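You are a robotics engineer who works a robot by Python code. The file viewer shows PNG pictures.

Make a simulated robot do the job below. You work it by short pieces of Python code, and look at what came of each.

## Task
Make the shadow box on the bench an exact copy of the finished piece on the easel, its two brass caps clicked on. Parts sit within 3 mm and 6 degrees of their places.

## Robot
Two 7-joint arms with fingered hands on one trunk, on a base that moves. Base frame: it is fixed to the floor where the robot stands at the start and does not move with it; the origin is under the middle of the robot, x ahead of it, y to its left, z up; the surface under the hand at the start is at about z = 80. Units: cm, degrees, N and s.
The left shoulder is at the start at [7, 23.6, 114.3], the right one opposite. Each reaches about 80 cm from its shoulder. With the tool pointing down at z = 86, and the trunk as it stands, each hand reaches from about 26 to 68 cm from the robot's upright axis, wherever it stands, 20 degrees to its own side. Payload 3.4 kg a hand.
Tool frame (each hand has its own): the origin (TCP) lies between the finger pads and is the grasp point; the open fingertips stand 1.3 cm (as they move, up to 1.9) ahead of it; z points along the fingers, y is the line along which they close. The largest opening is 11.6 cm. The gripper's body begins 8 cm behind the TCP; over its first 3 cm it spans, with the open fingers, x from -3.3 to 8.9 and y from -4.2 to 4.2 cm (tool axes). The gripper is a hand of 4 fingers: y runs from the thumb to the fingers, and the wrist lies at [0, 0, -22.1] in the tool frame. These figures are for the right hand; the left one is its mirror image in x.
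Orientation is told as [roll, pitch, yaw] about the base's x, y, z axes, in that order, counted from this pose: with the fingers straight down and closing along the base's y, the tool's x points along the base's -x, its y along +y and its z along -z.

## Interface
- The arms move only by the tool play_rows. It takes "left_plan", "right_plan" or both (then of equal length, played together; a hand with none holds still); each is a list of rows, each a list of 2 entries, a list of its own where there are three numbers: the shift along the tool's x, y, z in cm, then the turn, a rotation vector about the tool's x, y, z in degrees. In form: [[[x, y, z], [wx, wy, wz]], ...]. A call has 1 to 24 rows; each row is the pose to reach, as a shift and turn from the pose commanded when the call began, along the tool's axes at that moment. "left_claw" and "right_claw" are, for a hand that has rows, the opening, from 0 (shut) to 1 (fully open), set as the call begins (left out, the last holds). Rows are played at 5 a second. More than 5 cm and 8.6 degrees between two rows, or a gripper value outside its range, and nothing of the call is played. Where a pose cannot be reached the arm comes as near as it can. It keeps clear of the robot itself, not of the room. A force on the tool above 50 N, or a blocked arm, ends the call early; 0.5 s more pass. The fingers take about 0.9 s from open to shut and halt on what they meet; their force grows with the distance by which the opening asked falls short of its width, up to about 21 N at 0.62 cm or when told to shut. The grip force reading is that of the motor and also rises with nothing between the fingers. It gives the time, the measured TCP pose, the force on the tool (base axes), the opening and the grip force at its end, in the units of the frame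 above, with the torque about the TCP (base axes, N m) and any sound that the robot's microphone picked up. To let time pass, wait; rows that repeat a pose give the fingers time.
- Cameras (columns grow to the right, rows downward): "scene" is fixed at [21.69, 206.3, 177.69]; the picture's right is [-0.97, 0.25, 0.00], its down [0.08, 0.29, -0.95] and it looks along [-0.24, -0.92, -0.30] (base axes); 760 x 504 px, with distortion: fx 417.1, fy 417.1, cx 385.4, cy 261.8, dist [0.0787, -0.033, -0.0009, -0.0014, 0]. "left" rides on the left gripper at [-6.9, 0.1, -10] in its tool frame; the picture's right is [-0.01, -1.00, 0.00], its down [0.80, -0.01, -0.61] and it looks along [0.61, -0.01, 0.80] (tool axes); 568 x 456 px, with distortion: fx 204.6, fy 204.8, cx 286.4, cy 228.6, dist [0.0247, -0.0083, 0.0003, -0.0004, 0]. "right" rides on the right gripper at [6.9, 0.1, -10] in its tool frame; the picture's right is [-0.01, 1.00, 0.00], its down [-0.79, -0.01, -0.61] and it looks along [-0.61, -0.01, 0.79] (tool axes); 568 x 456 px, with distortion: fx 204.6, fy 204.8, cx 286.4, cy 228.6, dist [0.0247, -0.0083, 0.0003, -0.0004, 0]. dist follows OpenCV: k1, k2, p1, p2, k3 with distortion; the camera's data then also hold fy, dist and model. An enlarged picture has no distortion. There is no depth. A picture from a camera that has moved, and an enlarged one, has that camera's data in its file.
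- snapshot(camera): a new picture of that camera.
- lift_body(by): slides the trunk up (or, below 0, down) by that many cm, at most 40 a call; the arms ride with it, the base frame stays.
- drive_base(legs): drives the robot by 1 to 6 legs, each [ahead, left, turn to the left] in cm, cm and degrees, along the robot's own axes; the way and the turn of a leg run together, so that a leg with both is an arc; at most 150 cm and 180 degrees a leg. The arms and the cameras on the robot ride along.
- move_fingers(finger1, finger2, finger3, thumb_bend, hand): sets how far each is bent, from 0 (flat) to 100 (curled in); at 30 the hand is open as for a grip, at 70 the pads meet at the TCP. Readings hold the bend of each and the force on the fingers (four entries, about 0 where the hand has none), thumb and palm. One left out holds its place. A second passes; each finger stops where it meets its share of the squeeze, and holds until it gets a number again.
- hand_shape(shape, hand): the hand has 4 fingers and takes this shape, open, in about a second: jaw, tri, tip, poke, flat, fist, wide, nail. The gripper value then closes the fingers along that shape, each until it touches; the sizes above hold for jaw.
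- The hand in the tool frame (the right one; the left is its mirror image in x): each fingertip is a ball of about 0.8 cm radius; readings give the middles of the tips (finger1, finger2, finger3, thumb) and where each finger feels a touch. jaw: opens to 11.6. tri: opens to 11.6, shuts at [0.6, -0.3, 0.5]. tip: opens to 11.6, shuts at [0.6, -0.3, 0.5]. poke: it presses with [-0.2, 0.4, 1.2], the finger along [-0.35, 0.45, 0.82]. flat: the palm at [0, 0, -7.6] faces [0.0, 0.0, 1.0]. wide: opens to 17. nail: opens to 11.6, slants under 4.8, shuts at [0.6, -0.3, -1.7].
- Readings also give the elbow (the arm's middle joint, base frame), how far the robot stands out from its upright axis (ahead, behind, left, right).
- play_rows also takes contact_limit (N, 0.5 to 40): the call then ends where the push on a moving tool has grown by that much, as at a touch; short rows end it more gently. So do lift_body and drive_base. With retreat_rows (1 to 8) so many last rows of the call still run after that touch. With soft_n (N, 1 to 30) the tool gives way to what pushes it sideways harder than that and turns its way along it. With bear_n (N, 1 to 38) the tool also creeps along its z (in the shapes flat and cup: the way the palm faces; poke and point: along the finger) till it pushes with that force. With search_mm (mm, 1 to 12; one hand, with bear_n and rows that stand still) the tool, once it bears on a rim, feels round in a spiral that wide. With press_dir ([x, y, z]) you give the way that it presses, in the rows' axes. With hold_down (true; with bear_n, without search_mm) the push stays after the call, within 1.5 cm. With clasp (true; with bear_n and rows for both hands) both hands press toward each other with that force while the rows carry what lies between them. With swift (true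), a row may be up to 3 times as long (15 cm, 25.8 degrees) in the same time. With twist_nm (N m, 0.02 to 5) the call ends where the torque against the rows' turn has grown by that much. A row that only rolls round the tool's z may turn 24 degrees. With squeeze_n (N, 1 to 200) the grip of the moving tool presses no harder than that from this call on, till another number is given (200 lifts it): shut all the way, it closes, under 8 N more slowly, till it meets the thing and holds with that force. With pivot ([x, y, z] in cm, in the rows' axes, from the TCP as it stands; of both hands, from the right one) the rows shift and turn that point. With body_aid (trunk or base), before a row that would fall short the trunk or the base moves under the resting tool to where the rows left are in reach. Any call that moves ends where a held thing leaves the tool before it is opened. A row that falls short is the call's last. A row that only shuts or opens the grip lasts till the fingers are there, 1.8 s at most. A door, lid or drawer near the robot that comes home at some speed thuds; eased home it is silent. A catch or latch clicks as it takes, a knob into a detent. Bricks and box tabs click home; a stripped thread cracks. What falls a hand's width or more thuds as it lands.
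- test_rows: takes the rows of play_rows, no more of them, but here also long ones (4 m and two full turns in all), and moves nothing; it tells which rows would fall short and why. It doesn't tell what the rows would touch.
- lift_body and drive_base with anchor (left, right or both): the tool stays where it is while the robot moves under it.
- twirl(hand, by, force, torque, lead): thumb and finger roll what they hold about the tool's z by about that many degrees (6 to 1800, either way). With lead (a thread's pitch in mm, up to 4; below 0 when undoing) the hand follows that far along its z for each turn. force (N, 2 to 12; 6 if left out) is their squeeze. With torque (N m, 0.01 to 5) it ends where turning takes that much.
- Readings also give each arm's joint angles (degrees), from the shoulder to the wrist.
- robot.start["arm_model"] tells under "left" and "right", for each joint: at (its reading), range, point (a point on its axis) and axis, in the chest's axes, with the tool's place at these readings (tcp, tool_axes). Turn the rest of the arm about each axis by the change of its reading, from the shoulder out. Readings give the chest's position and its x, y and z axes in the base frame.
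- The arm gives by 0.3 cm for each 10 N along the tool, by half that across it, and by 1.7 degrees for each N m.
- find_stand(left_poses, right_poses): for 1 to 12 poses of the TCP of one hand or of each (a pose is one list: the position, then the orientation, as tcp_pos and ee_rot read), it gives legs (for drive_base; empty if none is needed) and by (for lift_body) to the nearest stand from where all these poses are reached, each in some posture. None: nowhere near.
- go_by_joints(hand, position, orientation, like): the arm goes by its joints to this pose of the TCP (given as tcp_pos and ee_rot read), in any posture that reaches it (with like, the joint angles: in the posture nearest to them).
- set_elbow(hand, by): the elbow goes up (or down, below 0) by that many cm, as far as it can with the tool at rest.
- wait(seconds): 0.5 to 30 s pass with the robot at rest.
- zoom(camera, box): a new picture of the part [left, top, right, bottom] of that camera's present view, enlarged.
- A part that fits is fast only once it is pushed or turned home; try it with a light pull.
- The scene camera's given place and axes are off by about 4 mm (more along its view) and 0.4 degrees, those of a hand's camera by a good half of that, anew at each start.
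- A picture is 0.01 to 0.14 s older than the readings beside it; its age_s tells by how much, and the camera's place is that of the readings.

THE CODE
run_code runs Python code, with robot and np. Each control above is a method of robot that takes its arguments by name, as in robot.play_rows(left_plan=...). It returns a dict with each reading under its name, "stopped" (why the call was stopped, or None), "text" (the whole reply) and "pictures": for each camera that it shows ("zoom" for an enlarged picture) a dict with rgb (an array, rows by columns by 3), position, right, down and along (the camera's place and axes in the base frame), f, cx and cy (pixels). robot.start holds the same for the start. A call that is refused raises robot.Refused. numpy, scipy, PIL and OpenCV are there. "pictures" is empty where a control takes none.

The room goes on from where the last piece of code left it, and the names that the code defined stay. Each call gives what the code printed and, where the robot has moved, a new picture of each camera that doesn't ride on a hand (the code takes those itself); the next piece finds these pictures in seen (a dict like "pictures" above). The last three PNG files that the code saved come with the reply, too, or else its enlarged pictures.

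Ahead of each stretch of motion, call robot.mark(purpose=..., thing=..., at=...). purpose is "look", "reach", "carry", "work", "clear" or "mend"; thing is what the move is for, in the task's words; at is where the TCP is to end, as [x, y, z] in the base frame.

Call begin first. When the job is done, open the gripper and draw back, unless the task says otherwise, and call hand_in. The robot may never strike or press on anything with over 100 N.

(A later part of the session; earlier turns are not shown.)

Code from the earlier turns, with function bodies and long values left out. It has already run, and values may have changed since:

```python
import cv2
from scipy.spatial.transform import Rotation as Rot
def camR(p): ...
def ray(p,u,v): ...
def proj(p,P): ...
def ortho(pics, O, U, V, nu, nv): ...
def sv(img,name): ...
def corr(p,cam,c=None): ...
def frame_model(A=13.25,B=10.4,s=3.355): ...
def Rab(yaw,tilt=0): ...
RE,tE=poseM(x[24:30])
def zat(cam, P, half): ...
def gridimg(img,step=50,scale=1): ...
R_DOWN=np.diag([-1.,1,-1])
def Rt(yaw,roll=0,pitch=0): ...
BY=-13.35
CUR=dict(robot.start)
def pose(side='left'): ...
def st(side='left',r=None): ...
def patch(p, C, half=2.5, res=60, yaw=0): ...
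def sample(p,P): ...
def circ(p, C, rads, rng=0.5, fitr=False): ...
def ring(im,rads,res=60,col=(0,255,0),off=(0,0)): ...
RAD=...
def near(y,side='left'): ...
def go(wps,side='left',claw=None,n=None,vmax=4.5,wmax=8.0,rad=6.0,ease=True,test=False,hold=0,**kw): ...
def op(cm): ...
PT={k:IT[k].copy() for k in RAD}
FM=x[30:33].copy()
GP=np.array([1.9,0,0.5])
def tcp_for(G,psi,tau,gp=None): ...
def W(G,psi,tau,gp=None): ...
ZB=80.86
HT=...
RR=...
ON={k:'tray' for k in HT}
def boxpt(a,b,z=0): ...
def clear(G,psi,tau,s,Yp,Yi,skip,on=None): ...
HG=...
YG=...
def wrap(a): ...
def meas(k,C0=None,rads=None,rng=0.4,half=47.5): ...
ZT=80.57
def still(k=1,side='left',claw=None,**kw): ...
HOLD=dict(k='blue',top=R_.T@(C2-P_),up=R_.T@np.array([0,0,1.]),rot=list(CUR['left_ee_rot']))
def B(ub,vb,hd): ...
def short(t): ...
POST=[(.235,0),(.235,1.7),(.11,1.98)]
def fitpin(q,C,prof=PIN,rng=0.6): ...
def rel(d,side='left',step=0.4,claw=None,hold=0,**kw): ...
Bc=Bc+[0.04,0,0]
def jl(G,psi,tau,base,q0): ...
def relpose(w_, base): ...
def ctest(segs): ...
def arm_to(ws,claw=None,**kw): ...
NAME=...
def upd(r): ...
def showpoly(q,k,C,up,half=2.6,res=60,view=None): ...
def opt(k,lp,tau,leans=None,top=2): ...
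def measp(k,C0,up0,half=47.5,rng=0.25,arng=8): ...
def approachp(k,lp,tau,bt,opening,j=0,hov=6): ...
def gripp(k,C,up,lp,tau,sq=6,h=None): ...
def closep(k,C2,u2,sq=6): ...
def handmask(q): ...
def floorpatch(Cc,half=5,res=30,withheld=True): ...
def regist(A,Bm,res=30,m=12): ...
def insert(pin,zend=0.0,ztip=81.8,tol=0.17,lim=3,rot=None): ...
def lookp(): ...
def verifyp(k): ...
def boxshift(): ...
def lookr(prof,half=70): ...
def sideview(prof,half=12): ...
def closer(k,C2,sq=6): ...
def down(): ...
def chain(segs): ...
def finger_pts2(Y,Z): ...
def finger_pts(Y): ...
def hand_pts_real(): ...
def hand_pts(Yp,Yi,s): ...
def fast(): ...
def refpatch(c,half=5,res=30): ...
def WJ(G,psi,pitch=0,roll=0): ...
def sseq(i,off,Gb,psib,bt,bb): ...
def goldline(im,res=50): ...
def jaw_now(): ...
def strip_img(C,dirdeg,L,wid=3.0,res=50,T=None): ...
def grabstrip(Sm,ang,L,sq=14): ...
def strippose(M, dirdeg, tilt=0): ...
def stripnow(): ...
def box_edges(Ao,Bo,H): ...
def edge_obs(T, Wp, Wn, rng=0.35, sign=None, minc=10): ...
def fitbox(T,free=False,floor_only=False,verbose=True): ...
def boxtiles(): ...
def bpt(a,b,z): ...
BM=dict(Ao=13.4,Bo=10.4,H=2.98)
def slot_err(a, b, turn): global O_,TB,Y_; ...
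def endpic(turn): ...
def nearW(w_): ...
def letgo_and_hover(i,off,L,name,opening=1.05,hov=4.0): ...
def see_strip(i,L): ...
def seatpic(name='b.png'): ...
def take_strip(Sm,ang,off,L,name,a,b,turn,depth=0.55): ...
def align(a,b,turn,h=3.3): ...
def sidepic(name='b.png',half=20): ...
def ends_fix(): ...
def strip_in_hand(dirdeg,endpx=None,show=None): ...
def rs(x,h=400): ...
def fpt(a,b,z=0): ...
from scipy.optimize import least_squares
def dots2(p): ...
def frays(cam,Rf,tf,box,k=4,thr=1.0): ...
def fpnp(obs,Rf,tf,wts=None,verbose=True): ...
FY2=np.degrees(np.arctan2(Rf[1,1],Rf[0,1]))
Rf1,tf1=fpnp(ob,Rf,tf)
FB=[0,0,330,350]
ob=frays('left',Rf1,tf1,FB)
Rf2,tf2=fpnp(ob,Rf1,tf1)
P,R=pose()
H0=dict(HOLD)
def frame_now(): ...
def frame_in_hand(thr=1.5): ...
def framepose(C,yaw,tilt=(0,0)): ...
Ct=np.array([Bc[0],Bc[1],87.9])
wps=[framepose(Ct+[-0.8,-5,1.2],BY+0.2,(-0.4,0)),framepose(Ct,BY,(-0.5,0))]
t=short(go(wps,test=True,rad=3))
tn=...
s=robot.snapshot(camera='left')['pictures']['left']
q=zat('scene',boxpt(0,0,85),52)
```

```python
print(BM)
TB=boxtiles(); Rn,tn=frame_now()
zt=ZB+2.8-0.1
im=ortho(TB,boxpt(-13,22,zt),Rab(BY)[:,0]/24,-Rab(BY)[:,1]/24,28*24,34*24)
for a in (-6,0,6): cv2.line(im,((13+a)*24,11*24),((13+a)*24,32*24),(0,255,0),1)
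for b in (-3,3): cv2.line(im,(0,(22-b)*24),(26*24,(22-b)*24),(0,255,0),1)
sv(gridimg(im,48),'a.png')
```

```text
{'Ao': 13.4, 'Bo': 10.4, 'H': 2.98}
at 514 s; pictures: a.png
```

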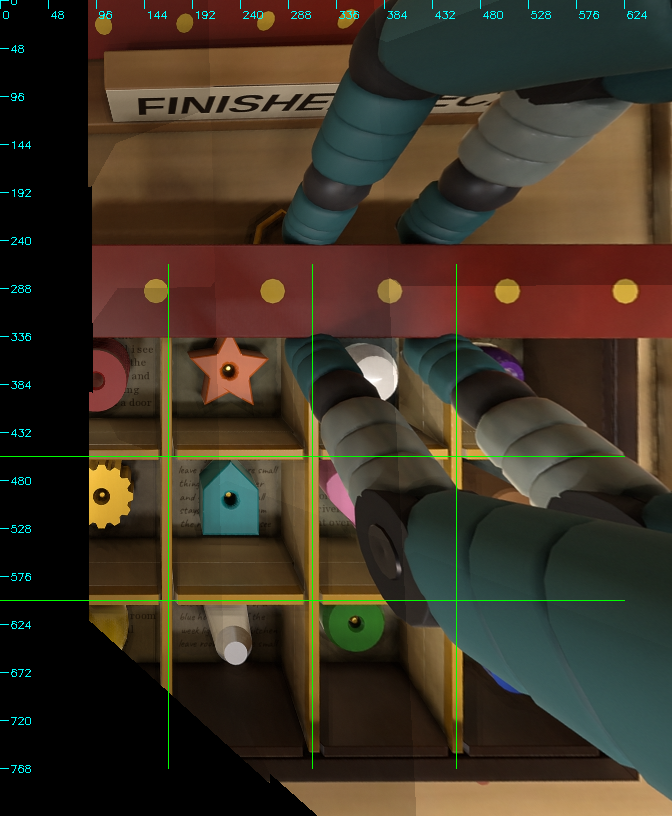

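```python
def grid_edges():
    P=[];N=[];G=[]
    for k,a in enumerate((-6,0,6)):
        for b in np.arange(-8.6,8.0,0.3):
            if min(abs(b-3),abs(b+3))>0.6: P.append((a+0.2,b,2.8)); N.append((1,0,0)); G.append(k)
    for k,b in enumerate((3,-3)):
        for a in np.arange(-11.6,11.7,0.3):
            if min(abs(a-s_) for s_ in(-6,0,6))>0.6: P.append((a,b-0.2,2.8)); N.append((0,-1,0)); G.append(3+k)
    for a in np.arange(-12.8,12.9,0.3): P.append((a,-10.4,2.98)); N.append((0,-1,0)); G.append(5)
    for b in np.arange(-9.8,9.9,0.3): P.append((13.4,b,2.98)); N.append((1,0,0)); G.append(6)
    return np.array(P,float),np.array(N,float),np.array(G)
def fitgrid(T,verbose=True):
    P0,N0,G=grid_edges(); R0=Rab(BY); O=np.array([Bc[0],Bc[1],ZB-0.1]); Wp=P0@R0.T+O; Wn=N0@R0.T; cam=T[0]['position']
    ob=edge_obs(T,Wp,Wn,sign=np.where(G>=5,1,-1)); ii=np.array([o[0] for o in ob]); rays=np.array([ray(o[1],o[2],o[3])[1] for o in ob])
    def f(x):
        R=Rab(BY+x[3]); Wq=P0[ii]@R.T+O+x[:3]; Nq=N0[ii]@R.T
        X=cam+rays*((Wq[:,2]-cam[2])/rays[:,2])[:,None]; return np.r_[((X-Wq)*Nq).sum(1),x[2]*0.1]
    s=least_squares(f,np.zeros(4),loss='cauchy',f_scale=0.03); x=s.x; r=s.fun[:-1]
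    if verbose: print('grid fit',np.round(x,3),[(int(((np.abs(r)<0.1)&(G[ii]==g)).sum()),int((G[ii]==g).sum()),round(float(np.median(r[G[ii]==g])),2) if (G[ii]==g).any() else None) for g in range(7)])
    return O+x[:3],BY+x[3]
def hole_err(Rn,tn,O,Y):
    Rb=Rab(Y); out=[]
    for s_ in(-1,1): out.append((tn+Rn@[13*s_,0,-1.2]-(O+Rb@[13*s_,0,4.96]))@Rb)
    print('hole mouth - post tip (a,b,up): left',np.round(out[0],2),'right',np.round(out[1],2)); return out
O_,Y_=fitgrid(TB); hole_err(Rn,tn,O_,Y_)
# scene camera
def scene_frame(Rn,tn):
    base=robot.snapshot(camera='scene')['pictures']['scene']; uv=proj(corr(base,'scene'),frame_model(*FM)@Rn.T+tn)
    ob=frays('scene',Rn,tn,[uv[:,0].min()-6,uv[:,1].min()-6,uv[:,0].max()+6,uv[:,1].max()+6],k=6,thr=1.0); M=frame_model(*FM); q=corr(base,'scene')
    E=[]
    for i,o,d in ob:
        X=M[i]@Rn.T+tn; d=d/np.linalg.norm(d); Xo=o+d*((X-o)@d); E.append([i,*((Xo-X)@camR(q).T)[:2]])
    print(np.round(np.array(E),2).tolist()); return ob
obS=scene_frame(Rn,tn)
for s_ in(-1,1):
    C=boxpt(13*s_,0,ZB+2.98); q=zat('scene',C+[0,0,1],8); Cf,fr=fitpin(q,C,POST); print(s_,np.round((Cf-C)@Rab(BY),2),np.round((Cf-C)@camR(q).T,2),round(fr,2))
a=zat('scene',boxpt(-13,0,86),8); b=zat('scene',boxpt(13,0,86),8); sv(np.hstack([a['rgb'][:,130:630],b['rgb'][:,130:630]]),'a.png')
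```

```text
grid fit [ 0.097 -0.02   0.006  0.597] [(35, 40, -0.04), (31, 33, 0.05), (10, 10, 0.0), (24, 24, -0.01), (26, 28, 0.06), (44, 44, -0.0), (13, 14, -0.08)]
hole mouth - post tip (a,b,up): left [0.05 0.12 0.96] right [ 0.05 -0.16  1.11]
[[0.0, 0.09, -0.07], [1.0, 0.09, -0.07], [2.0, 0.09, -0.07], [3.0, 0.09, -0.08], [4.0, 0.09, -0.09], [5.0, 0.09, -0.09], [6.0, 0.09, -0.09], [7.0, 0.09, -0.1], [8.0, 0.09, -0.1], [9.0, 0.06, -0.07], [10.0, 0.07, -0.07], [11.0, 0.06, -0.08], [12.0, 0.06, -0.09], [13.0, 0.05, -0.1], [17.0, 0.06, -0.11], [18.0, 0.03, -0.07], [19.0, 0.13, -0.06], [20.0, 0.02, -0.11], [21.0, 0.13, -0.11]]
-1 [-0.35 -0.26  0.  ] [ 0.27  0.11 -0.33] 3.49
1 [-0.57 -0.24  0.  ] [ 0.26  0.17 -0.53] 3.08
at 514 s; pictures: a.png
```

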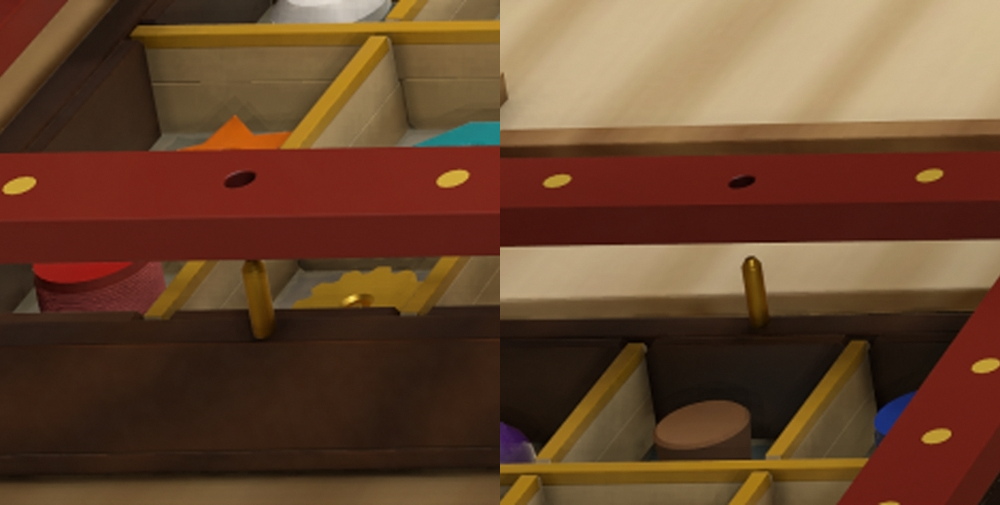

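```python
def post_vs_hole(Rn,tn,zs=(0.5,1.4)):
    out=[]
    for s_ in(-1,1):
        C=boxpt(13*s_,0,ZB+2.98); q=zat('scene',C+[0,0,2],8); rt=np.cross(C-q['position'],[0,0,1]); rt/=np.linalg.norm(rt)
        ts=np.arange(-0.7,0.7,0.01); cs=[]
        for z in np.arange(zs[0],zs[1],0.1):
            pr=sample(q,(C+[0,0,z]+ts[:,None]*rt)[None])[0]; y=(pr[:,1]-pr[:,2])/(pr.sum(1)+20); m=y>0.17
            lab=np.cumsum(np.r_[0,np.diff(m)!=0]); best=None
            for l in set(lab[m]):
                tt=ts[lab==l]
                if 0.35<tt.max()-tt.min()<0.62 and (best is None or abs(tt.mean())<abs(best)): best=tt.mean()
            if best is not None: cs.append(best)
        Hc=tn+Rn@[13*s_,0,0]; Hm,sc=circ(q,Hc,[0.36],0.4)
        e=(Hm-C)@rt-np.median(cs) if cs else np.nan
        print(s_,'post',np.round(cs,2),'hole',round((Hm-C)@rt,3),'hole - post (picture right)',round(e,3),'right in box axes',np.round(rt@Rab(BY),2),'hole vs model',np.round((Hm-Hc)@Rab(BY),2)); out.append(e)
    return out
post_vs_hole(Rn,tn); sv(np.zeros((8,8,3),np.uint8),'a.png')
```

```text
-1 post [0.02 0.01 0.02 0.03 0.03 0.03 0.03 0.03 0.03] hole 0.092 hole - post (picture right) 0.067 right in box axes [ 0.5  -0.87  0.  ] hole vs model [ 0.1 -0.1  0. ]
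1 post [-0.01 -0.   -0.01 -0.02 -0.01 -0.01 -0.   -0.01 -0.01] hole 0.079 hole - post (picture right) 0.089 right in box axes [ 0.44 -0.9   0.  ] hole vs model [ 0.15 -0.07  0.  ]
at 514 s; pictures: a.png
```

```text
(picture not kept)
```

```python
Rb=Rab(BY)
robot.mark(purpose='carry',thing='red frame',at=(np.array(CUR['left_tcp_pos'])+[0,0,-3.0]).round(1).tolist())
rel(Rb@[-0.04,0.04,-2.0],step=0.3,contact_limit=2.5); st(); print(CUR['left_wrist_torque'] if 'left_wrist_torque' in CUR else [k for k in CUR if 'torq' in k])
Rn,tn=frame_in_hand(); print(tn); O_,Y_=fitgrid(boxtiles()); hole_err(Rn,tn,O_,Y_)
a=zat('scene',boxpt(-13,0,85),8); b=zat('scene',boxpt(13,0,85),8); sv(np.hstack([a['rgb'][:,130:630],b['rgb'][:,130:630]]),'a.png')
```

```text
t 515.9 stop: None | tcp [72.666, 42.339, 85.787] [3.19, 0.46, 77.0] F [0.3, -0.1, -2.0] w 2.35 grip 20.8 ff [19.2, 19.4, 19.9, 0.1, 19.0, 0.0] q [86, 111, -98, 76, -85, 82, -1]
['left_torque', 'right_torque']
dots [6, 7, 8, 11, 12, 13, 14, 15, 16, 17, 21] d [ 0.01 -0.    0.03 -0.21 -0.19  0.02] res px [0.06 0.04 0.04 0.08 0.06 0.09 0.06 0.01 0.03 0.03 0.62]
since grip: rot [ 2.96 -0.2  -0.03] centre [ 0.   -0.04 -0.53] | world tilt [ 0.45 -0.2 ]
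[62.72247723 44.6407454  86.05287144]
grid fit [ 0.073  0.028 -0.027  0.723] [(31, 34, -0.04), (25, 26, 0.03), (12, 13, 0.01), (24, 24, -0.01), (18, 25, 0.07), (38, 38, -0.01), (13, 14, -0.02)]
hole mouth - post tip (a,b,up): left [-0.12  0.11 -0.94] right [-0.13 -0.18 -0.74]
at 516 s; pictures: scene, a.png
```

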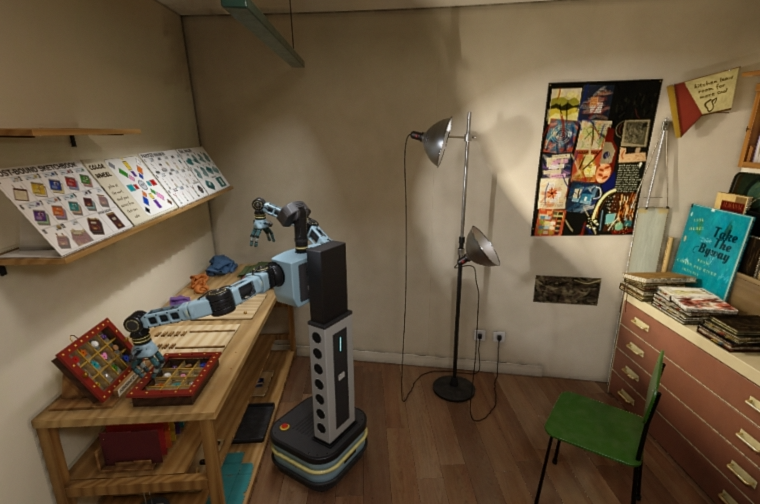

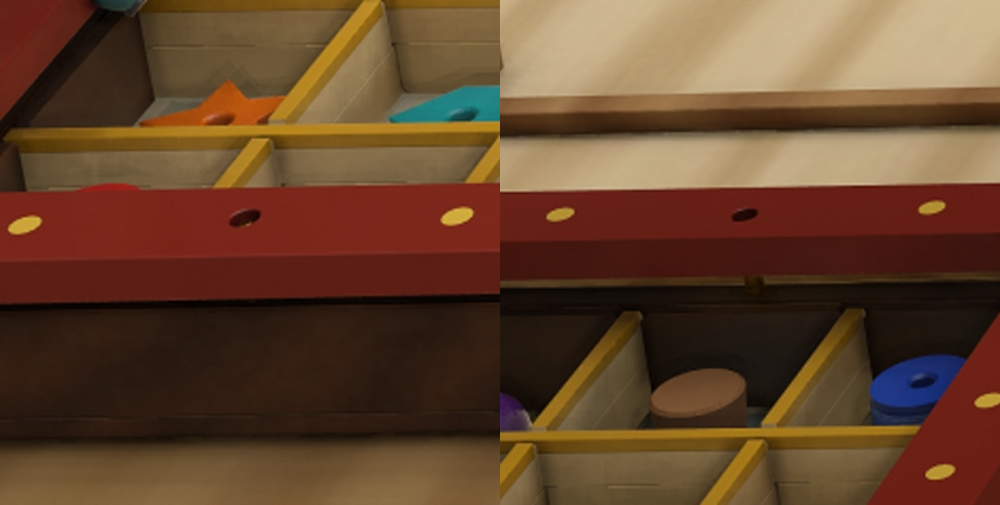

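```python
rel([0,0,-1.35],step=0.27,contact_limit=3.0); st(); print(CUR['left_torque'])
Rn,tn=frame_in_hand(); print(tn); O_,Y_=fitgrid(boxtiles()); hole_err(Rn,tn,O_,Y_)
a=zat('scene',boxpt(-13,0,85),8); b=zat('scene',boxpt(13,0,85),8); sv(np.hstack([a['rgb'][:,130:630],b['rgb'][:,130:630]]),'a.png'); seatpic()
```

```text
t 517.6 stop: stopped in row 5 (left hand): the force on the tool changed by as much as was asked; the commanded pose now lies on the row's line, as far along as the tool got | tcp [72.747, 42.234, 84.673] [3.17, 0.43, 76.96] F [-0.6, -0.9, -1.8] w 2.34 grip 20.9 ff [19.2, 20.6, 20.2, 0.1, 19.5, 0.0] q [85, 110, -100, 75, -84, 80, -1]
[0.02, -0.22, -0.05]
dots [6, 7, 8, 11, 12, 13, 14, 15, 16, 17, 21] d [-0.   -0.01 -0.02  0.12  0.35  0.01] res px [0.06 0.04 0.04 0.09 0.07 0.09 0.06 0.01 0.03 0.04 0.63]
since grip: rot [ 3.08  0.15 -0.01] centre [ 0.01 -0.04 -0.55] | world tilt [ 0.07 -0.06]
[62.80233169 44.53542103 84.91667593]
grid fit [ 0.116 -0.009  0.048  0.166] [(30, 31, -0.01), (24, 24, 0.05), (17, 17, -0.01), (21, 21, 0.01), (26, 29, -0.0), (0, 0, None), (0, 0, None)]
hole mouth - post tip (a,b,up): left [-0.07  0.04 -2.07] right [-0.07 -0.01 -2.03]
at 518 s; pictures: scene, a.png, b.png
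```

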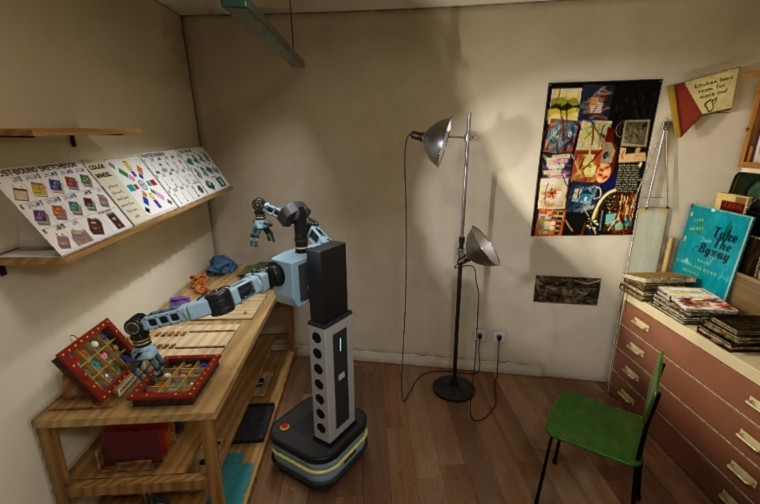

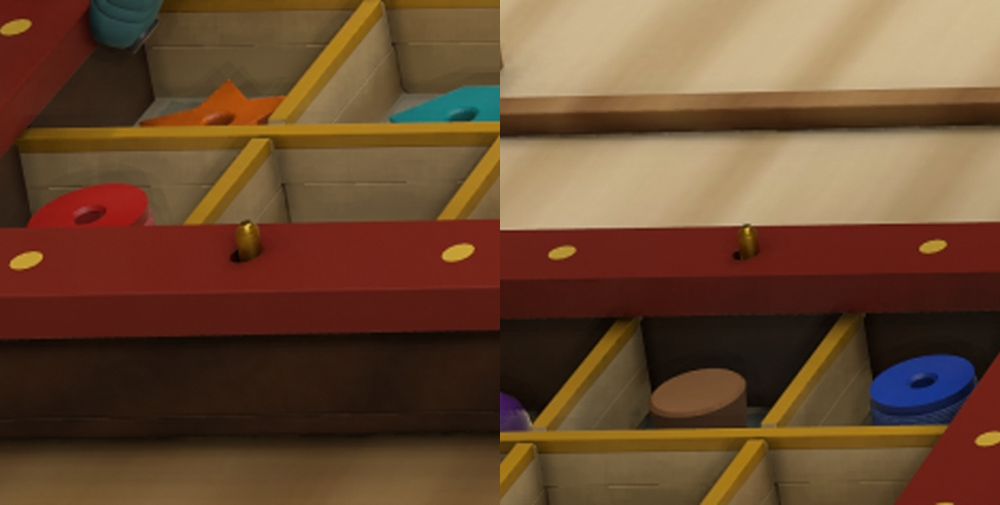

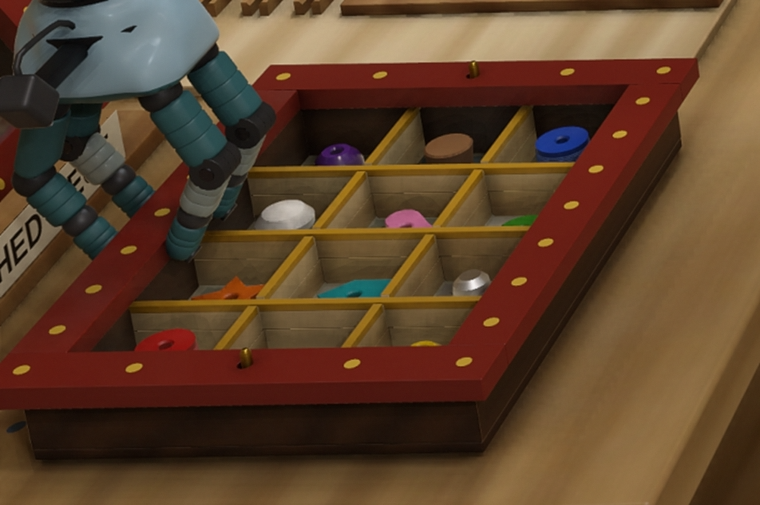

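```python
robot.mark(purpose='clear',thing='red frame',at=(np.array(CUR['left_tcp_pos'])+[0,0,6]).round(1).tolist())
still(1,claw=op(3.5)); st(); Rn,tn=frame_in_hand(); print(tn); RFs,tFs=Rn.copy(),tn.copy()
seatpic()
```

```text
t 518.7 stop: None | tcp [72.681, 42.214, 84.667] [3.26, 0.45, 76.96] F [0.4, -0.2, 0.5] w 3.45 grip 0.1 ff [0.1, 0.0, 0.0, 0.1, 0.1, 0.1] q [85, 110, -100, 76, -84, 80, -1]
dots [6, 7, 8, 11, 12, 13, 14, 15, 16, 17, 21] d [ 0.02 -0.01 -0.05  0.2   0.02 -0.03] res px [0.07 0.04 0.04 0.09 0.1  0.05 0.07 0.02 0.03 0.03 0.62]
since grip: rot [ 3.28  0.17 -0.04] centre [ 0.01 -0.02 -0.6 ] | world tilt [0.08 0.05]
[62.7543279  44.51039711 84.87992381]
at 519 s; pictures: scene, b.png
```

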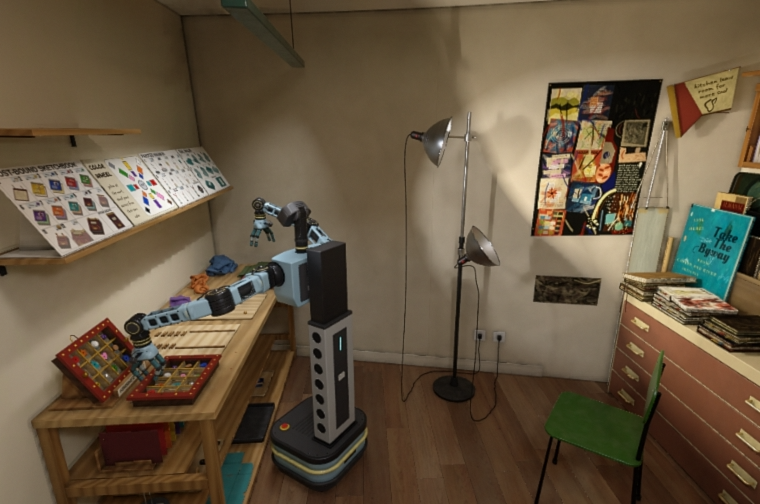

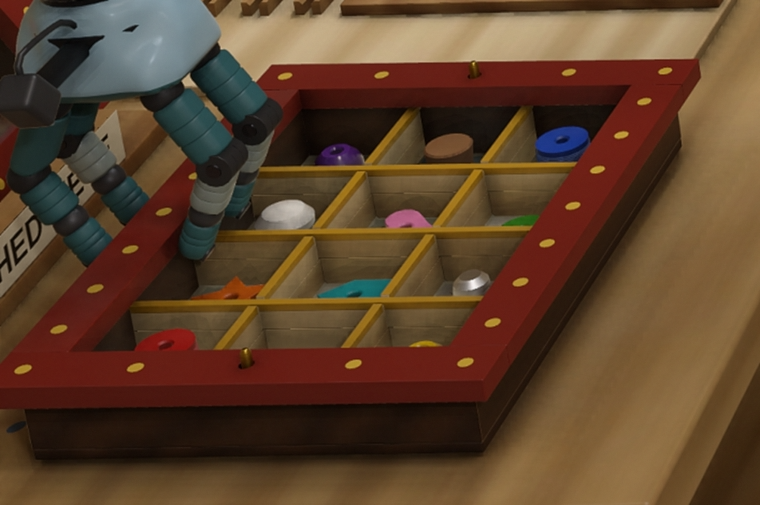

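```python
print(PT['cap1'],PT['cap2'],{k:np.round(v,1).tolist() for k,v in PT.items()},HT,RR,RAD,HG,YG)
print(CUR['right_tcp_pos'],CUR['right_ee_rot'])
ims=[]
for k in('cap1','cap2'):
    q=zat('scene',[*PT[k][:2],ZT+0.6],8); u,v=proj(q,np.array([*PT[k][:2],ZT+0.6])).astype(int); ims.append(cv2.resize(q['rgb'][v-40:v+40,u-40:u+40],(400,400),interpolation=cv2.INTER_CUBIC))
sv(np.hstack(ims),'a.png')
sv(robot.snapshot(camera='right')['pictures']['right']['rgb'],'b.png')
```

```text
[ 41.64850043 -17.3711098   81.89246251] [ 43.42676891 -37.95872025  81.88950942] {'yellow': [62.5, -26.5, 82.8], 'purple': [53.6, -20.9, 82.7], 'tealbead': [54.0, -27.1, 82.7], 'gear': [60.5, -35.0, 81.6], 'star': [52.9, -42.6, 81.8], 'house': [43.9, -42.3, 81.8], 'heart': [39.1, -22.6, 81.8], 'green': [58.3, 29.6, 81.2], 'blue': [47.0, -16.9, 83.2], 'red': [59.0, -44.5, 83.2], 'black': [45.4, -33.3, 83.2], 'cork': [55.5, -16.6, 83.0], 'white': [60.0, -20.9, 82.9], 'thimble': [60.1, -30.1, 82.9], 'cap1': [41.6, -17.4, 81.9], 'cap2': [43.4, -38.0, 81.9]} {'yellow': 2.1, 'purple': 2.1, 'tealbead': 2.1, 'gear': 1.0, 'star': 1.2, 'house': 1.2, 'heart': 1.2, 'green': 1.0, 'blue': 2.6, 'red': 2.6, 'black': 2.6, 'cork': 2.35, 'white': 2.3, 'thimble': 2.25, 'cap1': 1.3, 'cap2': 1.3} {'yellow': 1.2, 'purple': 1.2, 'tealbead': 1.2, 'gear': 1.5, 'star': 2.0, 'house': 1.95, 'heart': 1.75, 'green': 1.5, 'blue': 1.3, 'red': 1.3, 'black': 1.3, 'cork': 1.15, 'white': 1.4, 'thimble': 1.05, 'cap1': 0.8, 'cap2': 0.8} {'yellow': [0.39, 0.67], 'purple': [0.39, 0.67], 'tealbead': [0.39, 0.67], 'gear': [0.39], 'star': [0.39], 'house': [0.39], 'heart': [0.39], 'green': [0.39, 1.3], 'blue': [0.39, 1.3], 'red': [0.39, 1.3], 'black': [0.39, 1.3], 'cork': [1.15], 'white': [1.0], 'thimble': [0.5]} {'yellow': 1.05, 'purple':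 1.05, 'gear': 0.83, 'star': 0.85, 'house': 0.92, 'heart': 0.92, 'green': 0.88, 'blue': 1.9, 'red': 1.8, 'cork': 1.5, 'white': 1.72, 'thimble': 1.08} {'yellow': 2.0, 'purple': 2.0, 'gear': 2.2, 'star': 1.8, 'house': 2.1, 'heart': 2.38, 'green': 2.3, 'blue': 2.1, 'red': 2.1, 'cork': 1.9, 'white': 2.2, 'thimble': 1.8}
[30.04, -40.95, 114.38] [-0.2, 0.1, -47.4]
at 519 s; pictures: a.png, b.png
```

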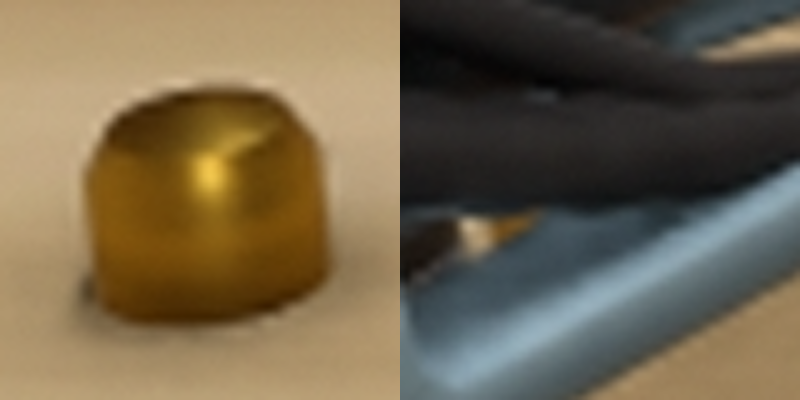

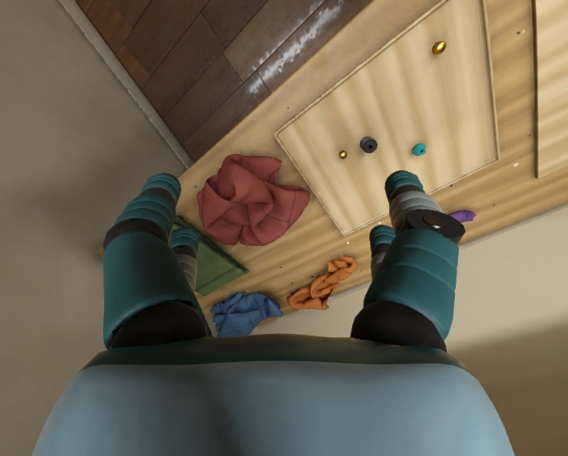

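```python
def sideat(C0,prof=(),half=8,res=140,w_=2.0,h_=2.4,lo=0.8):
    C0=np.array(C0,float); h0=zat('scene',C0+[0,0,0.6],half); d=C0-h0['position']; d[2]=0; d/=np.linalg.norm(d); rt=np.array([d[1],-d[0],0])
    im=ortho(h0,C0-rt*w_+[0,0,h_],rt/res,[0,0,-1/res],int(2*w_*res),int((h_+lo)*res)).copy()
    for r_,z in prof:
        for sg in(1,-1): cv2.drawMarker(im,(int((w_+sg*r_)*res),int((h_-z)*res)),(255,0,0),cv2.MARKER_CROSS,5,1)
    return im
C1=np.array([*PT['cap1'][:2],ZT]); im=sideat(C1,[(0.8,0),(0.8,0.8),(0.8,0.9),(0.5,1.3)])
q=zat('right',C1+[0,0,.6],40); u,v=proj(q,C1+[0,0,.6]).astype(int); im2=cv2.resize(q['rgb'][v-70:v+70,u-70:u+70],(448,448),interpolation=cv2.INTER_CUBIC)
sv(np.hstack([im,im2]),'a.png'); print(tE,RE)
ims=[]
for s_ in(-1,1):
    Pc=tE+RE@[13*s_,0,0.6]; q=zat('scene',Pc,8); u,v=proj(q,Pc).astype(int); ims.append(cv2.resize(q['rgb'][v-60:v+60,u-60:u+60],(420,420),interpolation=cv2.INTER_CUBIC))
sv(np.hstack(ims),'b.png'); print(GP,ON)
```

```text
[87.73058634 37.2741215  92.66138895] [[-2.04226186e-01  4.89001399e-01 -8.48038500e-01]
 [-9.78923714e-01 -1.02162594e-01  1.76836553e-01]
 [-1.64491407e-04  8.66279652e-01  4.99559343e-01]]
[1.9 0.  0.5] {'yellow': 'box', 'purple': 'box', 'tealbead': 'tray', 'gear': 'box', 'star': 'box', 'house': 'box', 'heart': 'box', 'green': 'box', 'blue': 'box', 'red': 'box', 'black': 'tray', 'cork': 'box', 'white': 'box', 'thimble': 'box', 'cap1': 'tray', 'cap2': 'tray'}
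at 519 s; pictures: a.png, b.png
```

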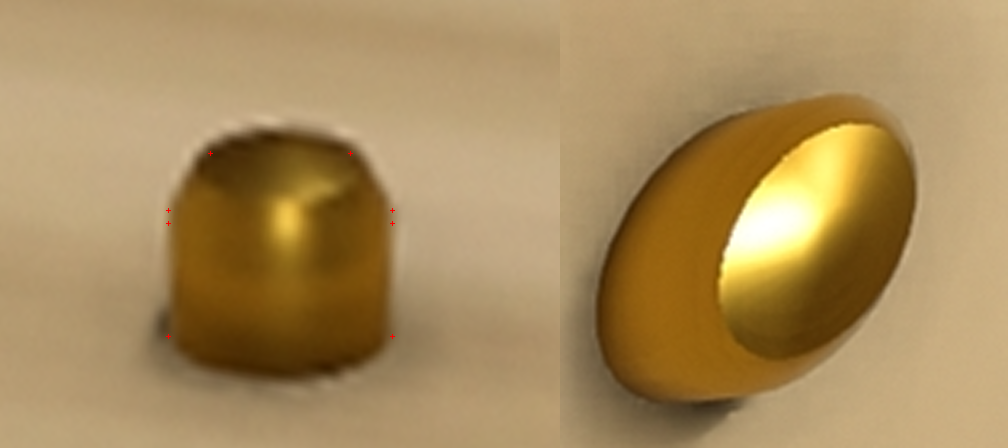

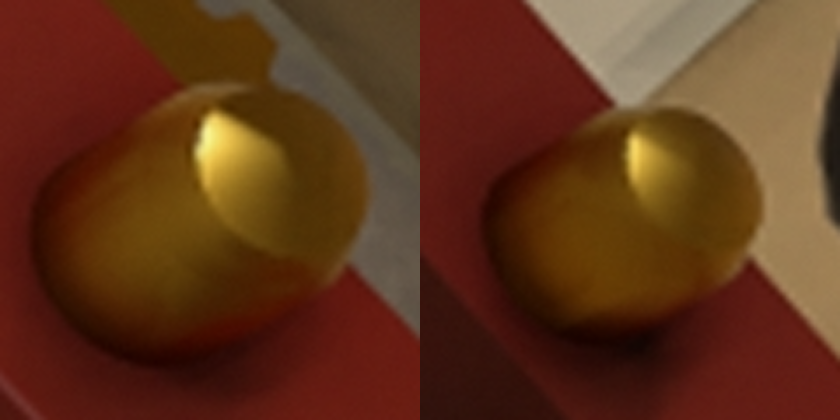

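```python
for k in('cap1','cap2'): RAD[k]=[0.6]; HG[k]=0.8; YG[k]=1.5
bs=tuple(CUR['robot x, y, heading']); qn=np.array(CUR['left_joint angles'])
ZF=84.95
PO={'R':boxpt(13,0,ZF),'L':boxpt(-13,0,ZF)}
tau=55
for nm,G,skip in (('cap1',np.array([*PT['cap1'][:2],ZT+.8]),'cap1'),('cap2',np.array([*PT['cap2'][:2],ZT+.8]),'cap2'),('R',PO['R']+[0,0,.8],None),('L',PO['L']+[0,0,.8],None)):
    print(nm)
    for ln in range(0,360,20):
        q,e,d=jl(G+[0,0,2],ln+180,tau,bs,qn)
        if e<0.3 and 27<d<55: print('  ',ln,np.round(q).astype(int).tolist(),round(e,2),round(d),clear(G,ln+180,-tau,1,2.0,2.0,skip,on={k:v for k,v in ON.items() if v=='tray'}) if skip else '')
print([ (j['range']) for j in robot.start['arm_model']['left']['joints']] if 'joints' in robot.start['arm_model']['left'] else robot.start['arm_model']['left'])
sv(np.zeros((8,8,3),np.uint8),'a.png')
```

```text
cap1
   0 [71, 27, -88, 62, -48, 88, 165] 0.0 52 (3.61, 'floor')
   20 [68, 41, -86, 82, -48, 67, 180] 0.0 47 (3.61, 'floor')
   40 [67, 52, -89, 99, -52, 44, -164] 0.0 42 (3.61, 'floor')
   60 [77, 58, -105, 114, -71, 18, -132] 0.0 36 (3.53, 'frame')
   80 [63, 61, -93, 125, -148, 26, -53] 0.0 32 (3.22, 'frame')
   140 [90, 18, -122, 123, -156, 94, 37] 0.0 33 (3.61, 'floor')
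   160 [94, 4, -123, 111, -134, 101, 52] 0.0 38 (3.61, 'floor')
   180 [94, -5, -122, 95, -117, 105, 61] 0.0 43 (3.61, 'floor')
   200 [91, -11, -121, 77, -104, 110, 65] 0.0 49 (3.61, 'floor')
   220 [86, -16, -121, 57, -95, 115, 68] 0.03 54 (3.61, 'floor')
cap2
   60 [74, 16, -95, 58, -51, 32, -150] 0.0 53 (1.34, 'black')
   80 [90, 15, -120, 75, -117, 7, -52] 0.0 49 (0.88, 'black')
   100 [74, 17, -97, 82, -154, 38, -25] 0.0 47 (-0.34, 'black')
   120 [82, 6, -109, 78, -156, 56, 3] 0.0 48 (-1.13, 'black')
   140 [84, -8, -115, 65, -145, 70, 16] 0.0 52 (-0.79, 'black')
R
   20 [50, 99, -82, 69, -43, 111, 122] 0.0 51 
   40 [49, 106, -89, 72, -28, 100, 129] 0.0 50 
   60 [53, 115, -97, 80, -17, 88, 136] 0.0 48 
   80 [91, 133, -110, 91, -35, 82, 162] 0.0 44 
   100 [88, 144, -110, 104, -34, 64, 172] 0.0 40 
   140 [14, 139, -103, 131, -98, -50, -81] 0.0 29 
L
   140 [108, 145, -101, 61, -48, 73, -177] 0.0 53 
   180 [25, 132, -119, 101, -84, -44, -58] 0.0 41 
   220 [66, 146, -111, 117, -164, 43, 22] 0.08 35 
   240 [34, 132, -95, 115, -146, 54, 49] 0.0 36 
   260 [25, 124, -83, 105, -123, 65, 49] 0.0 40 
   280 [23, 115, -76, 90, -107, 79, 48] 0.0 45 
   300 [29, 104, -73, 69, -100, 94, 47] 0.0 51 
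{'at': [107.25, 34.93, -77.71, 70.84, -83.19, 115.28, -51.0], 'range': [[-66.0, 170.0], [-23.0, 147.0], [-147.0, 147.0], [2.0, 144.0], [-164.0, 164.0], [-115.0, 115.0], [-172.0, 172.0]], 'point': [[6.61, 16.9, 0.03], [6.61, 23.59, 0.04], [13.03, 28.29, 2.05], [29.35, 36.95, 7.83], [37.83, 33.73, 12.33], [52.29, 21.99, 21.22], [52.32, 22.0, 15.72]], 'axis': [[0.0, -1.0, -0.0002], [-0.2999, -0.0001, 0.954], [-0.7821, -0.5725, -0.2459], [0.4093, -0.1744, -0.8956], [-0.7005, 0.5688, -0.431], [0.629, 0.7774, 0.0036], [-0.0057, -0.0001, 1.0]], 'slides': [False, False, False, False, False, False, False], 'tcp': [52.41, 22.0, -0.92], 'tool_axes': [[-1.0, -0.0003, -0.0057], [-0.0003, 1.0, 0.0001], [0.0057, 0.0001, -1.0]]}
at 519 s; pictures: a.png
```

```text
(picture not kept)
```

```python
k='cap1'; ln=160; lp=BY-90+360; tau=55
G=jaw_now(); e=list(CUR['left_ee_rot']); Gp=np.array([*PT[k][:2],ZT+HG[k]]); GL=PO['L']+[0,0,0.8]
ws=[WJ(G+[0,0,6],e[2],e[1],e[0]),W(boxpt(20,2,95),50,-15),W(Gp+[4,6,10],ln+180+8,-50),W(Gp+[0,0,5],ln+180,-tau)]
rest=[W(Gp,ln+180,-tau),W(Gp+[0,0,10],ln+180,-tau),W(np.array([58,12,94]),30,-tau),W(GL+[0,0,7],lp+180,-tau),W(GL,lp+180,-tau)]
t,info=ctest([(bs,w_) for w_ in ws+rest]); print(t); [print(i) for i in info]
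if t.startswith('every'):
    robot.mark(purpose='reach',thing=NAME[k],at=tcp_for(Gp,ln+180,-tau).round(1).tolist())
    r=arm_to(ws,rad=3); st()
    C,s,q=meas(k); print('seen',np.round(C,2),np.round(C-PT[k],2),round(s,1)); sv(ring(patch(q,C,3,60,0),[0.6,0.8],60),'a.png'); sv(robot.snapshot(camera='left')['pictures']['left']['rgb'],'b.png')
seatpic('c.png')
```

```text
left hand would fall short: row 7, 8, 18, 19, 20, 21, 22, 23, 24 (row 7: joint 4 at its end (1 is at the shoulder); short by 8.9 cm and 16.0 degrees; another posture of t
(0, [76, 111, -85, 75, -83, 87, -1])
(-27, [63, 121, -64, 132, -92, 89, 22])
(-62, [93, 26, -106, 127, -131, 113, 43])
(-8, [95, 7, -118, 114, -134, 104, 49])
(0, [94, 2, -126, 109, -134, 98, 55])
(0, [109, 6, -119, 118, -121, 100, 50])
(50, [132, 58, -146, 142, -116, 112, 63])
(47, [89, 134, -101, 110, -148, 92, 15])
(0, [72, 126, -108, 105, -143, 80, 34])
at 519 s; pictures: scene, c.png
```

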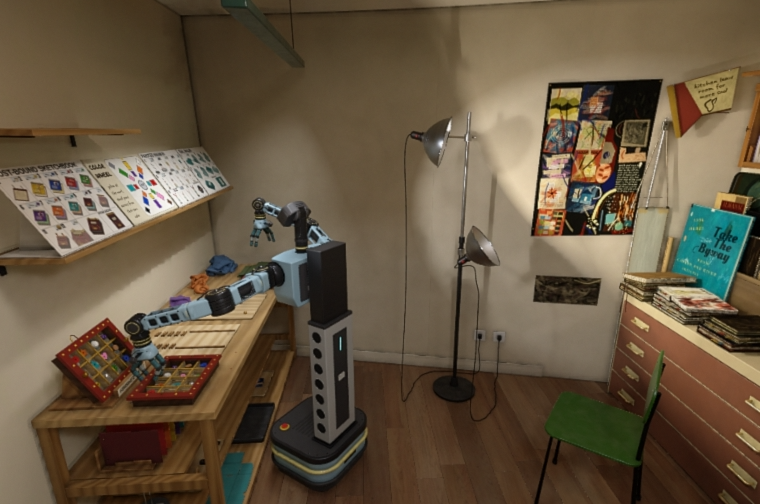

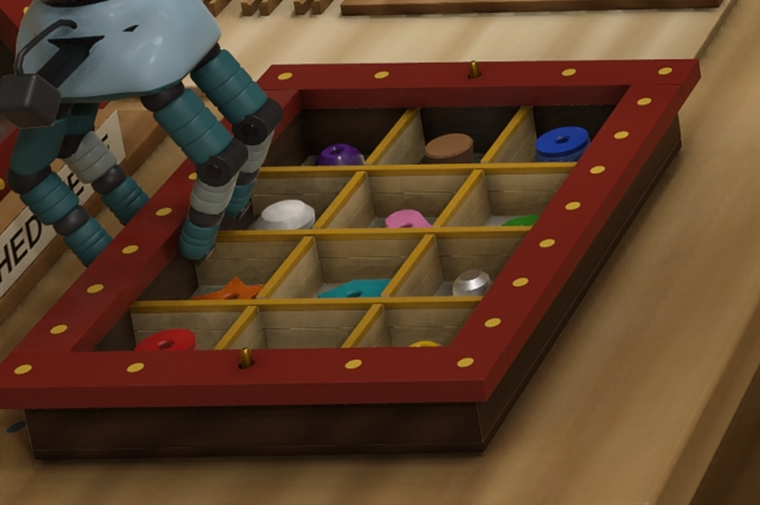

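```python
tau=55; tray={k:v for k,v in ON.items() if v=='tray'}
TG={'cap1':np.array([*PT['cap1'][:2],ZT+.8]),'cap2':np.array([*PT['cap2'][:2],ZT+.8]),'R':PO['R']+[0,0,.8],'L':PO['L']+[0,0,.8]}
okl={k:[ln for ln in range(0,360,20) if clear(TG[k],ln+180,-tau,1,2.2,2.2,k,on=tray)[0]>0.8] for k in('cap1','cap2')}; okl['R']=list(range(100,320,20)); okl['L']=list(range(100,320,20)); print(okl)
def pen2(q,e,d): return 50*e+3*max(0,d-52)+1*max(0,q[1]-125)+1*max(0,0-q[1])+1*max(0,q[5]-100)+1*max(0,28-q[5])+1*max(0,abs(q[6])-150)+1*max(0,q[3]-122)+1*max(0,abs(q[4])-148)+1*max(0,abs(q[2])-130)
import time; t0=time.time(); res=[]
for ub in (4,-4,-12):
  for vb in (-12,-4,4,12):
    for hd in (-45,-25):
        b=B(ub,vb,hd); best={}
        for k in TG:
            L_=[]
            for ln in okl[k]:
                sh=np.array(b[:2])+Rot.from_euler('z',hd,degrees=True).as_matrix()[:2,:2]@[7,23.6]; wr=TG[k][:2]+18*np.array([np.cos(np.radians(ln)),np.sin(np.radians(ln))])
                if not 24<np.linalg.norm(wr-sh)<53: continue
                q,e,d=jl(TG[k]+[0,0,2],ln+180,tau,b,np.array([85,50,-105,95,-110,80,30.])); L_.append((round(pen2(q,e,d)),ln,np.round(q).astype(int).tolist()))
            best[k]=sorted(L_)[:3]
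        print(ub,vb,hd,{k:[x[:2] for x in v] for k,v in best.items()}); res.append(((ub,vb,hd),best))
print(time.time()-t0); sv(np.zeros((8,8,3),np.uint8),'a.png')
```

```text
{'cap1': [0, 20, 40, 60, 80, 100, 120, 140, 160, 180, 200, 220, 240, 260, 280, 300, 320, 340], 'cap2': [60, 80, 180, 220, 240, 260, 320], 'R': [100, 120, 140, 160, 180, 200, 220, 240, 260, 280, 300], 'L': [100, 120, 140, 160, 180, 200, 220, 240, 260, 280, 300]}
4 -12 -45 {'cap1': [(3, 340), (5, 0), (8, 240)], 'cap2': [(0, 180), (15, 80), (17, 220)], 'R': [(0, 260), (0, 280), (2, 300)], 'L': []}
4 -12 -25 {'cap1': [(2, 200), (3, 0), (7, 220)], 'cap2': [(16, 180), (45, 80), (83, 60)], 'R': [(0, 260), (1, 240), (8, 280)], 'L': [(8, 240), (19, 220)]}
4 -4 -45 {'cap1': [(2, 340), (5, 200), (6, 220)], 'cap2': [(7, 180), (9, 80), (90, 60)], 'R': [(0, 260), (2, 280), (9, 240)], 'L': [(0, 240), (0, 260), (18, 220)]}
4 -4 -25 {'cap1': [(6, 180), (8, 160), (9, 0)], 'cap2': [(43, 80), (84, 60), (333, 180)], 'R': [(2, 240), (10, 260), (12, 100)], 'L': [(0, 220), (0, 240), (0, 260)]}
4 4 -45 {'cap1': [(1, 180), (5, 340), (8, 160)], 'cap2': [(9, 80), (32, 180), (71, 60)], 'R': [(7, 260), (14, 240), (14, 280)], 'L': [(0, 260), (0, 280), (4, 240)]}
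4 4 -25 {'cap1': [(6, 160), (10, 100), (14, 140)], 'cap2': [(65, 80)], 'R': [(11, 240), (19, 100), (23, 160)], 'L': [(0, 240), (0, 260), (1, 280)]}
4 12 -45 {'cap1': [(1, 160), (2, 80), (4, 140)], 'cap2': [(24, 80), (82, 60)], 'R': [(84, 140), (92, 120), (102, 100)], 'L': [(0, 260), (0, 280), (1, 300)]}
4 12 -25 {'cap1': [(9, 140), (10, 100), (11, 80)], 'cap2': [], 'R': [(17, 120), (18, 260), (20, 240)], 'L': [(0, 260), (1, 240), (5, 280)]}
-4 -12 -45 {'cap1': [(3, 0), (7, 20), (9, 220)], 'cap2': [(0, 180), (17, 60), (20, 220)], 'R': [(0, 240), (0, 260), (0, 280)], 'L': []}
-4 -12 -25 {'cap1': [(0, 200), (1, 180), (4, 220)], 'cap2': [(12, 180), (69, 80), (111, 60)], 'R': [(0, 240), (0, 260), (5, 160)], 'L': []}
-4 -4 -45 {'cap1': [(3, 0), (5, 200), (7, 220)], 'cap2': [(0, 180), (54, 80), (91, 60)], 'R': [(0, 240), (0, 260), (7, 220)], 'L': [(4, 240), (11, 220), (64, 200)]}
-4 -4 -25 {'cap1': [(0, 180), (4, 200), (7, 100)], 'cap2': [(73, 80)], 'R': [(0, 240), (3, 260), (5, 180)], 'L': [(1, 220), (6, 240), (21, 200)]}
-4 4 -45 {'cap1': [(0, 180), (1, 160), (3, 200)], 'cap2': [(55, 80), (95, 60)], 'R': [(0, 240), (8, 260), (11, 220)], 'L': [(0, 240), (0, 260), (1, 220)]}
-4 4 -25 {'cap1': [(0, 100), (0, 160), (8, 180)], 'cap2': [], 'R': [(3, 240), (7, 220), (8, 260)], 'L': [(0, 220), (0, 240), (5, 260)]}
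-4 12 -45 {'cap1': [(0, 160), (0, 180), (9, 100)], 'cap2': [(72, 80)], 'R': [(9, 240), (12, 220), (35, 160)], 'L': [(0, 240), (0, 260), (1, 280)]}
-4 12 -25 {'cap1': [(0, 100), (9, 140), (10, 160)], 'cap2': [], 'R': [(2, 220), (7, 240), (10, 260)], 'L': [(0, 240), (0, 260), (4, 220)]}
-12 -12 -45 {'cap1': [(4, 200), (7, 220), (8, 40)], 'cap2': [(0, 180), (32, 60), (87, 80)], 'R': [(0, 200), (0, 220), (0, 240)], 'L': []}
-12 -12 -25 {'cap1': [(0, 200), (0, 220), (2, 180)], 'cap2': [(24, 180)], 'R': [(0, 200), (0, 240), (2, 220)], 'L': []}
-12 -4 -45 {'cap1': [(0, 180), (1, 200), (5, 220)], 'cap2': [(5, 180), (74, 80)], 'R': [(0, 220), (0, 240), (0, 260)], 'L': []}
-12 -4 -25 {'cap1': [(0, 180), (1, 200), (3, 120)], 'cap2': [], 'R': [(0, 240), (2, 180), (4, 220)], 'L': []}
-12 4 -45 {'cap1': [(0, 180), (0, 200), (8, 220)], 'cap2': [(85, 80)], 'R': [(0, 240), (1, 220), (5, 260)], 'L': [(0, 220), (4, 240), (21, 200)]}
-12 4 -25 {'cap1': [(2, 160), (5, 180), (7, 120)], 'cap2': [], 'R': [(0, 240), (3, 220), (4, 140)], 'L': [(2, 220), (7, 200)]}
-12 12 -45 {'cap1': [(0, 160), (0, 180), (2, 100)], 'cap2': [], 'R': [(1, 220), (4, 240), (8, 160)], 'L': [(0, 220), (0, 240), (2, 200)]}
-12 12 -25 {'cap1': [(7, 120), (7, 160), (9, 140)], 'cap2': [], 'R': [(0, 220), (0, 240), (1, 160)], 'L': [(0, 200), (0, 220), (1, 240)]}
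18.465493202209473
at 519 s; pictures: a.png
```

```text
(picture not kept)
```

```python
def shoulder(b): return np.array(b[:2])+Rot.from_euler('z',b[2],degrees=True).as_matrix()[:2,:2]@[7,23.6]
def arc(b,w0,w1,fr=(0.25,0.5,0.75),bulge=3,up=0):
    # poses between w0 and w1 whose wrist goes round the shoulder
    sh=shoulder(b); w0=np.array(w0,float); w1=np.array(w1,float); w1[3]=w0[3]+wrap(w1[3]-w0[3]); pol=[]
    for w_ in(w0,w1):
        wr=w_[:3]+Rt(w_[3],w_[4],w_[5])@[0,0,-22.1]; d=wr[:2]-sh; pol.append((np.linalg.norm(d),np.arctan2(d[1],d[0])))
    out=[]
    for f in fr:
        m=w0+(w1-w0)*f; r=pol[0][0]+(pol[1][0]-pol[0][0])*f+bulge*np.sin(np.pi*f); a=pol[0][1]+(pol[1][1]-pol[0][1])*f
        off=Rt(m[3],m[4],m[5])@[0,0,22.1]; m[:2]=sh+r*np.array([np.cos(a),np.sin(a)])+off[:2]; m[2]+=up*np.sin(np.pi*f); out.append(tuple(m))
    return out
bN=B(2,-4,-45); LN={'cap1':200,'cap2':180,'L':245,'R':250}
def WP(k,h=0): return W(TG[k]+[0,0,h],LN[k]+180,-tau)
G=jaw_now(); e=list(CUR['left_ee_rot']); wA=WJ(G+[0,0,6],e[2],e[1],e[0]); wB=W(boxpt(6,4,95),68,-18)
relB=relpose(wB,bs); Rz=Rot.from_euler('z',bN[2],degrees=True).as_matrix(); wB2=(*(Rz@relB[:3]+[bN[0],bN[1],0]),relB[3]+bN[2],relB[4],relB[5])
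s1=[(bs,wA),(bs,wB)]+[(bN,w_) for w_ in arc(bN,wB2,WP('cap1',8),bulge=0)+[WP('cap1',5),WP('cap1')]]
s2=[(bN,w_) for w_ in [WP('cap1',9)]+arc(bN,WP('cap1',9),WP('L',7))+[WP('L',7),WP('L')]]
s3=[(bN,w_) for w_ in [WP('L',7)]+arc(bN,WP('L',7),WP('cap2',9),bulge=-6)+[WP('cap2',6),WP('cap2')]]
s4=[(bN,w_) for w_ in [WP('cap2',9)]+arc(bN,WP('cap2',9),WP('R',7),bulge=-2)+[WP('R',7),WP('R')]]
for nm,sq in (('1',s1),('12',s1+s2),('1+3',s1+s2[:1]+s2[1:-1]+s3),('all',s1[:2]+s1[3:4]+s4)):
    t,info=ctest(sq); print(nm,t[:200])
t,info=ctest(s1+s2+s3+s4)
for (b_,w_),i in zip(s1+s2+s3+s4,info): print(np.round(w_).astype(int).tolist(),i)
sv(np.zeros((8,8,3),np.uint8),'a.png')
```

```text
1 every row is in reach
12 every row is in reach
1+3 every row is in reach
all every row is in reach
[73, 42, 91, 77, 3, 0] (0, [76, 111, -85, 75, -83, 87, -1])
[66, 39, 96, 68, 0, -18] (-9, [65, 129, -72, 115, -94, 86, 15])
[63, 12, 95, 58, 0, -27] (-13, [49, 105, -54, 118, -107, 96, 29])
[60, -1, 94, 45, 0, -36] (-13, [54, 74, -55, 121, -127, 115, 35])
[53, -12, 92, 33, 0, -46] (-13, [90, 51, -102, 123, -121, 115, 55])
[42, -17, 88, 380, 0, -55] (-13, [98, 18, -122, 121, -110, 115, 78])
[42, -17, 83, 380, 0, -55] (0, [97, 12, -131, 115, -110, 106, 82])
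[42, -17, 92, 380, 0, -55] (0, [112, 15, -126, 124, -98, 108, 78])
[61, -13, 93, 391, 0, -55] (11, [117, 36, -139, 108, -112, 98, 54])
[76, 4, 93, 402, 0, -55] (11, [119, 67, -140, 94, -131, 89, 29])
[79, 31, 94, 414, 0, -55] (11, [114, 101, -122, 82, -149, 78, 2])
[66, 58, 95, 425, 0, -55] (11, [96, 128, -102, 74, -145, 58, -13])
[66, 58, 88, 425, 0, -55] (0, [88, 121, -117, 69, -143, 47, 4])
[66, 58, 95, 425, 0, -55] (0, [71, 125, -101, 74, -133, 50, -1])
[78, 30, 94, 409, 0, -55] (-16, [60, 104, -79, 91, -141, 72, 11])
[77, 2, 93, 392, 0, -55] (-16, [61, 75, -70, 98, -152, 95, 11])
[65, -21, 93, 376, 0, -55] (-16, [73, 42, -83, 96, -155, 108, 17])
[44, -38, 89, 360, 0, -55] (-16, [79, 4, -99, 83, -145, 111, 31])
[44, -38, 83, 360, 0, -55] (0, [80, -1, -112, 76, -139, 102, 39])
[44, -38, 92, 360, 0, -55] (0, [95, 1, -111, 85, -126, 105, 39])
[60, -23, 93, 378, 0, -55] (18, [103, 32, -121, 100, -125, 101, 42])
[67, -4, 93, 395, 0, -55] (18, [110, 64, -127, 111, -133, 103, 37])
[67, 16, 94, 412, 0, -55] (18, [104, 98, -117, 118, -146, 107, 26])
[60, 32, 95, 430, 0, -55] (18, [84, 124, -99, 123, -144, 101, 25])
[60, 32, 88, 430, 0, -55] (0, [65, 116, -100, 118, -142, 90, 42])
at 519 s; pictures: scene, a.png
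```

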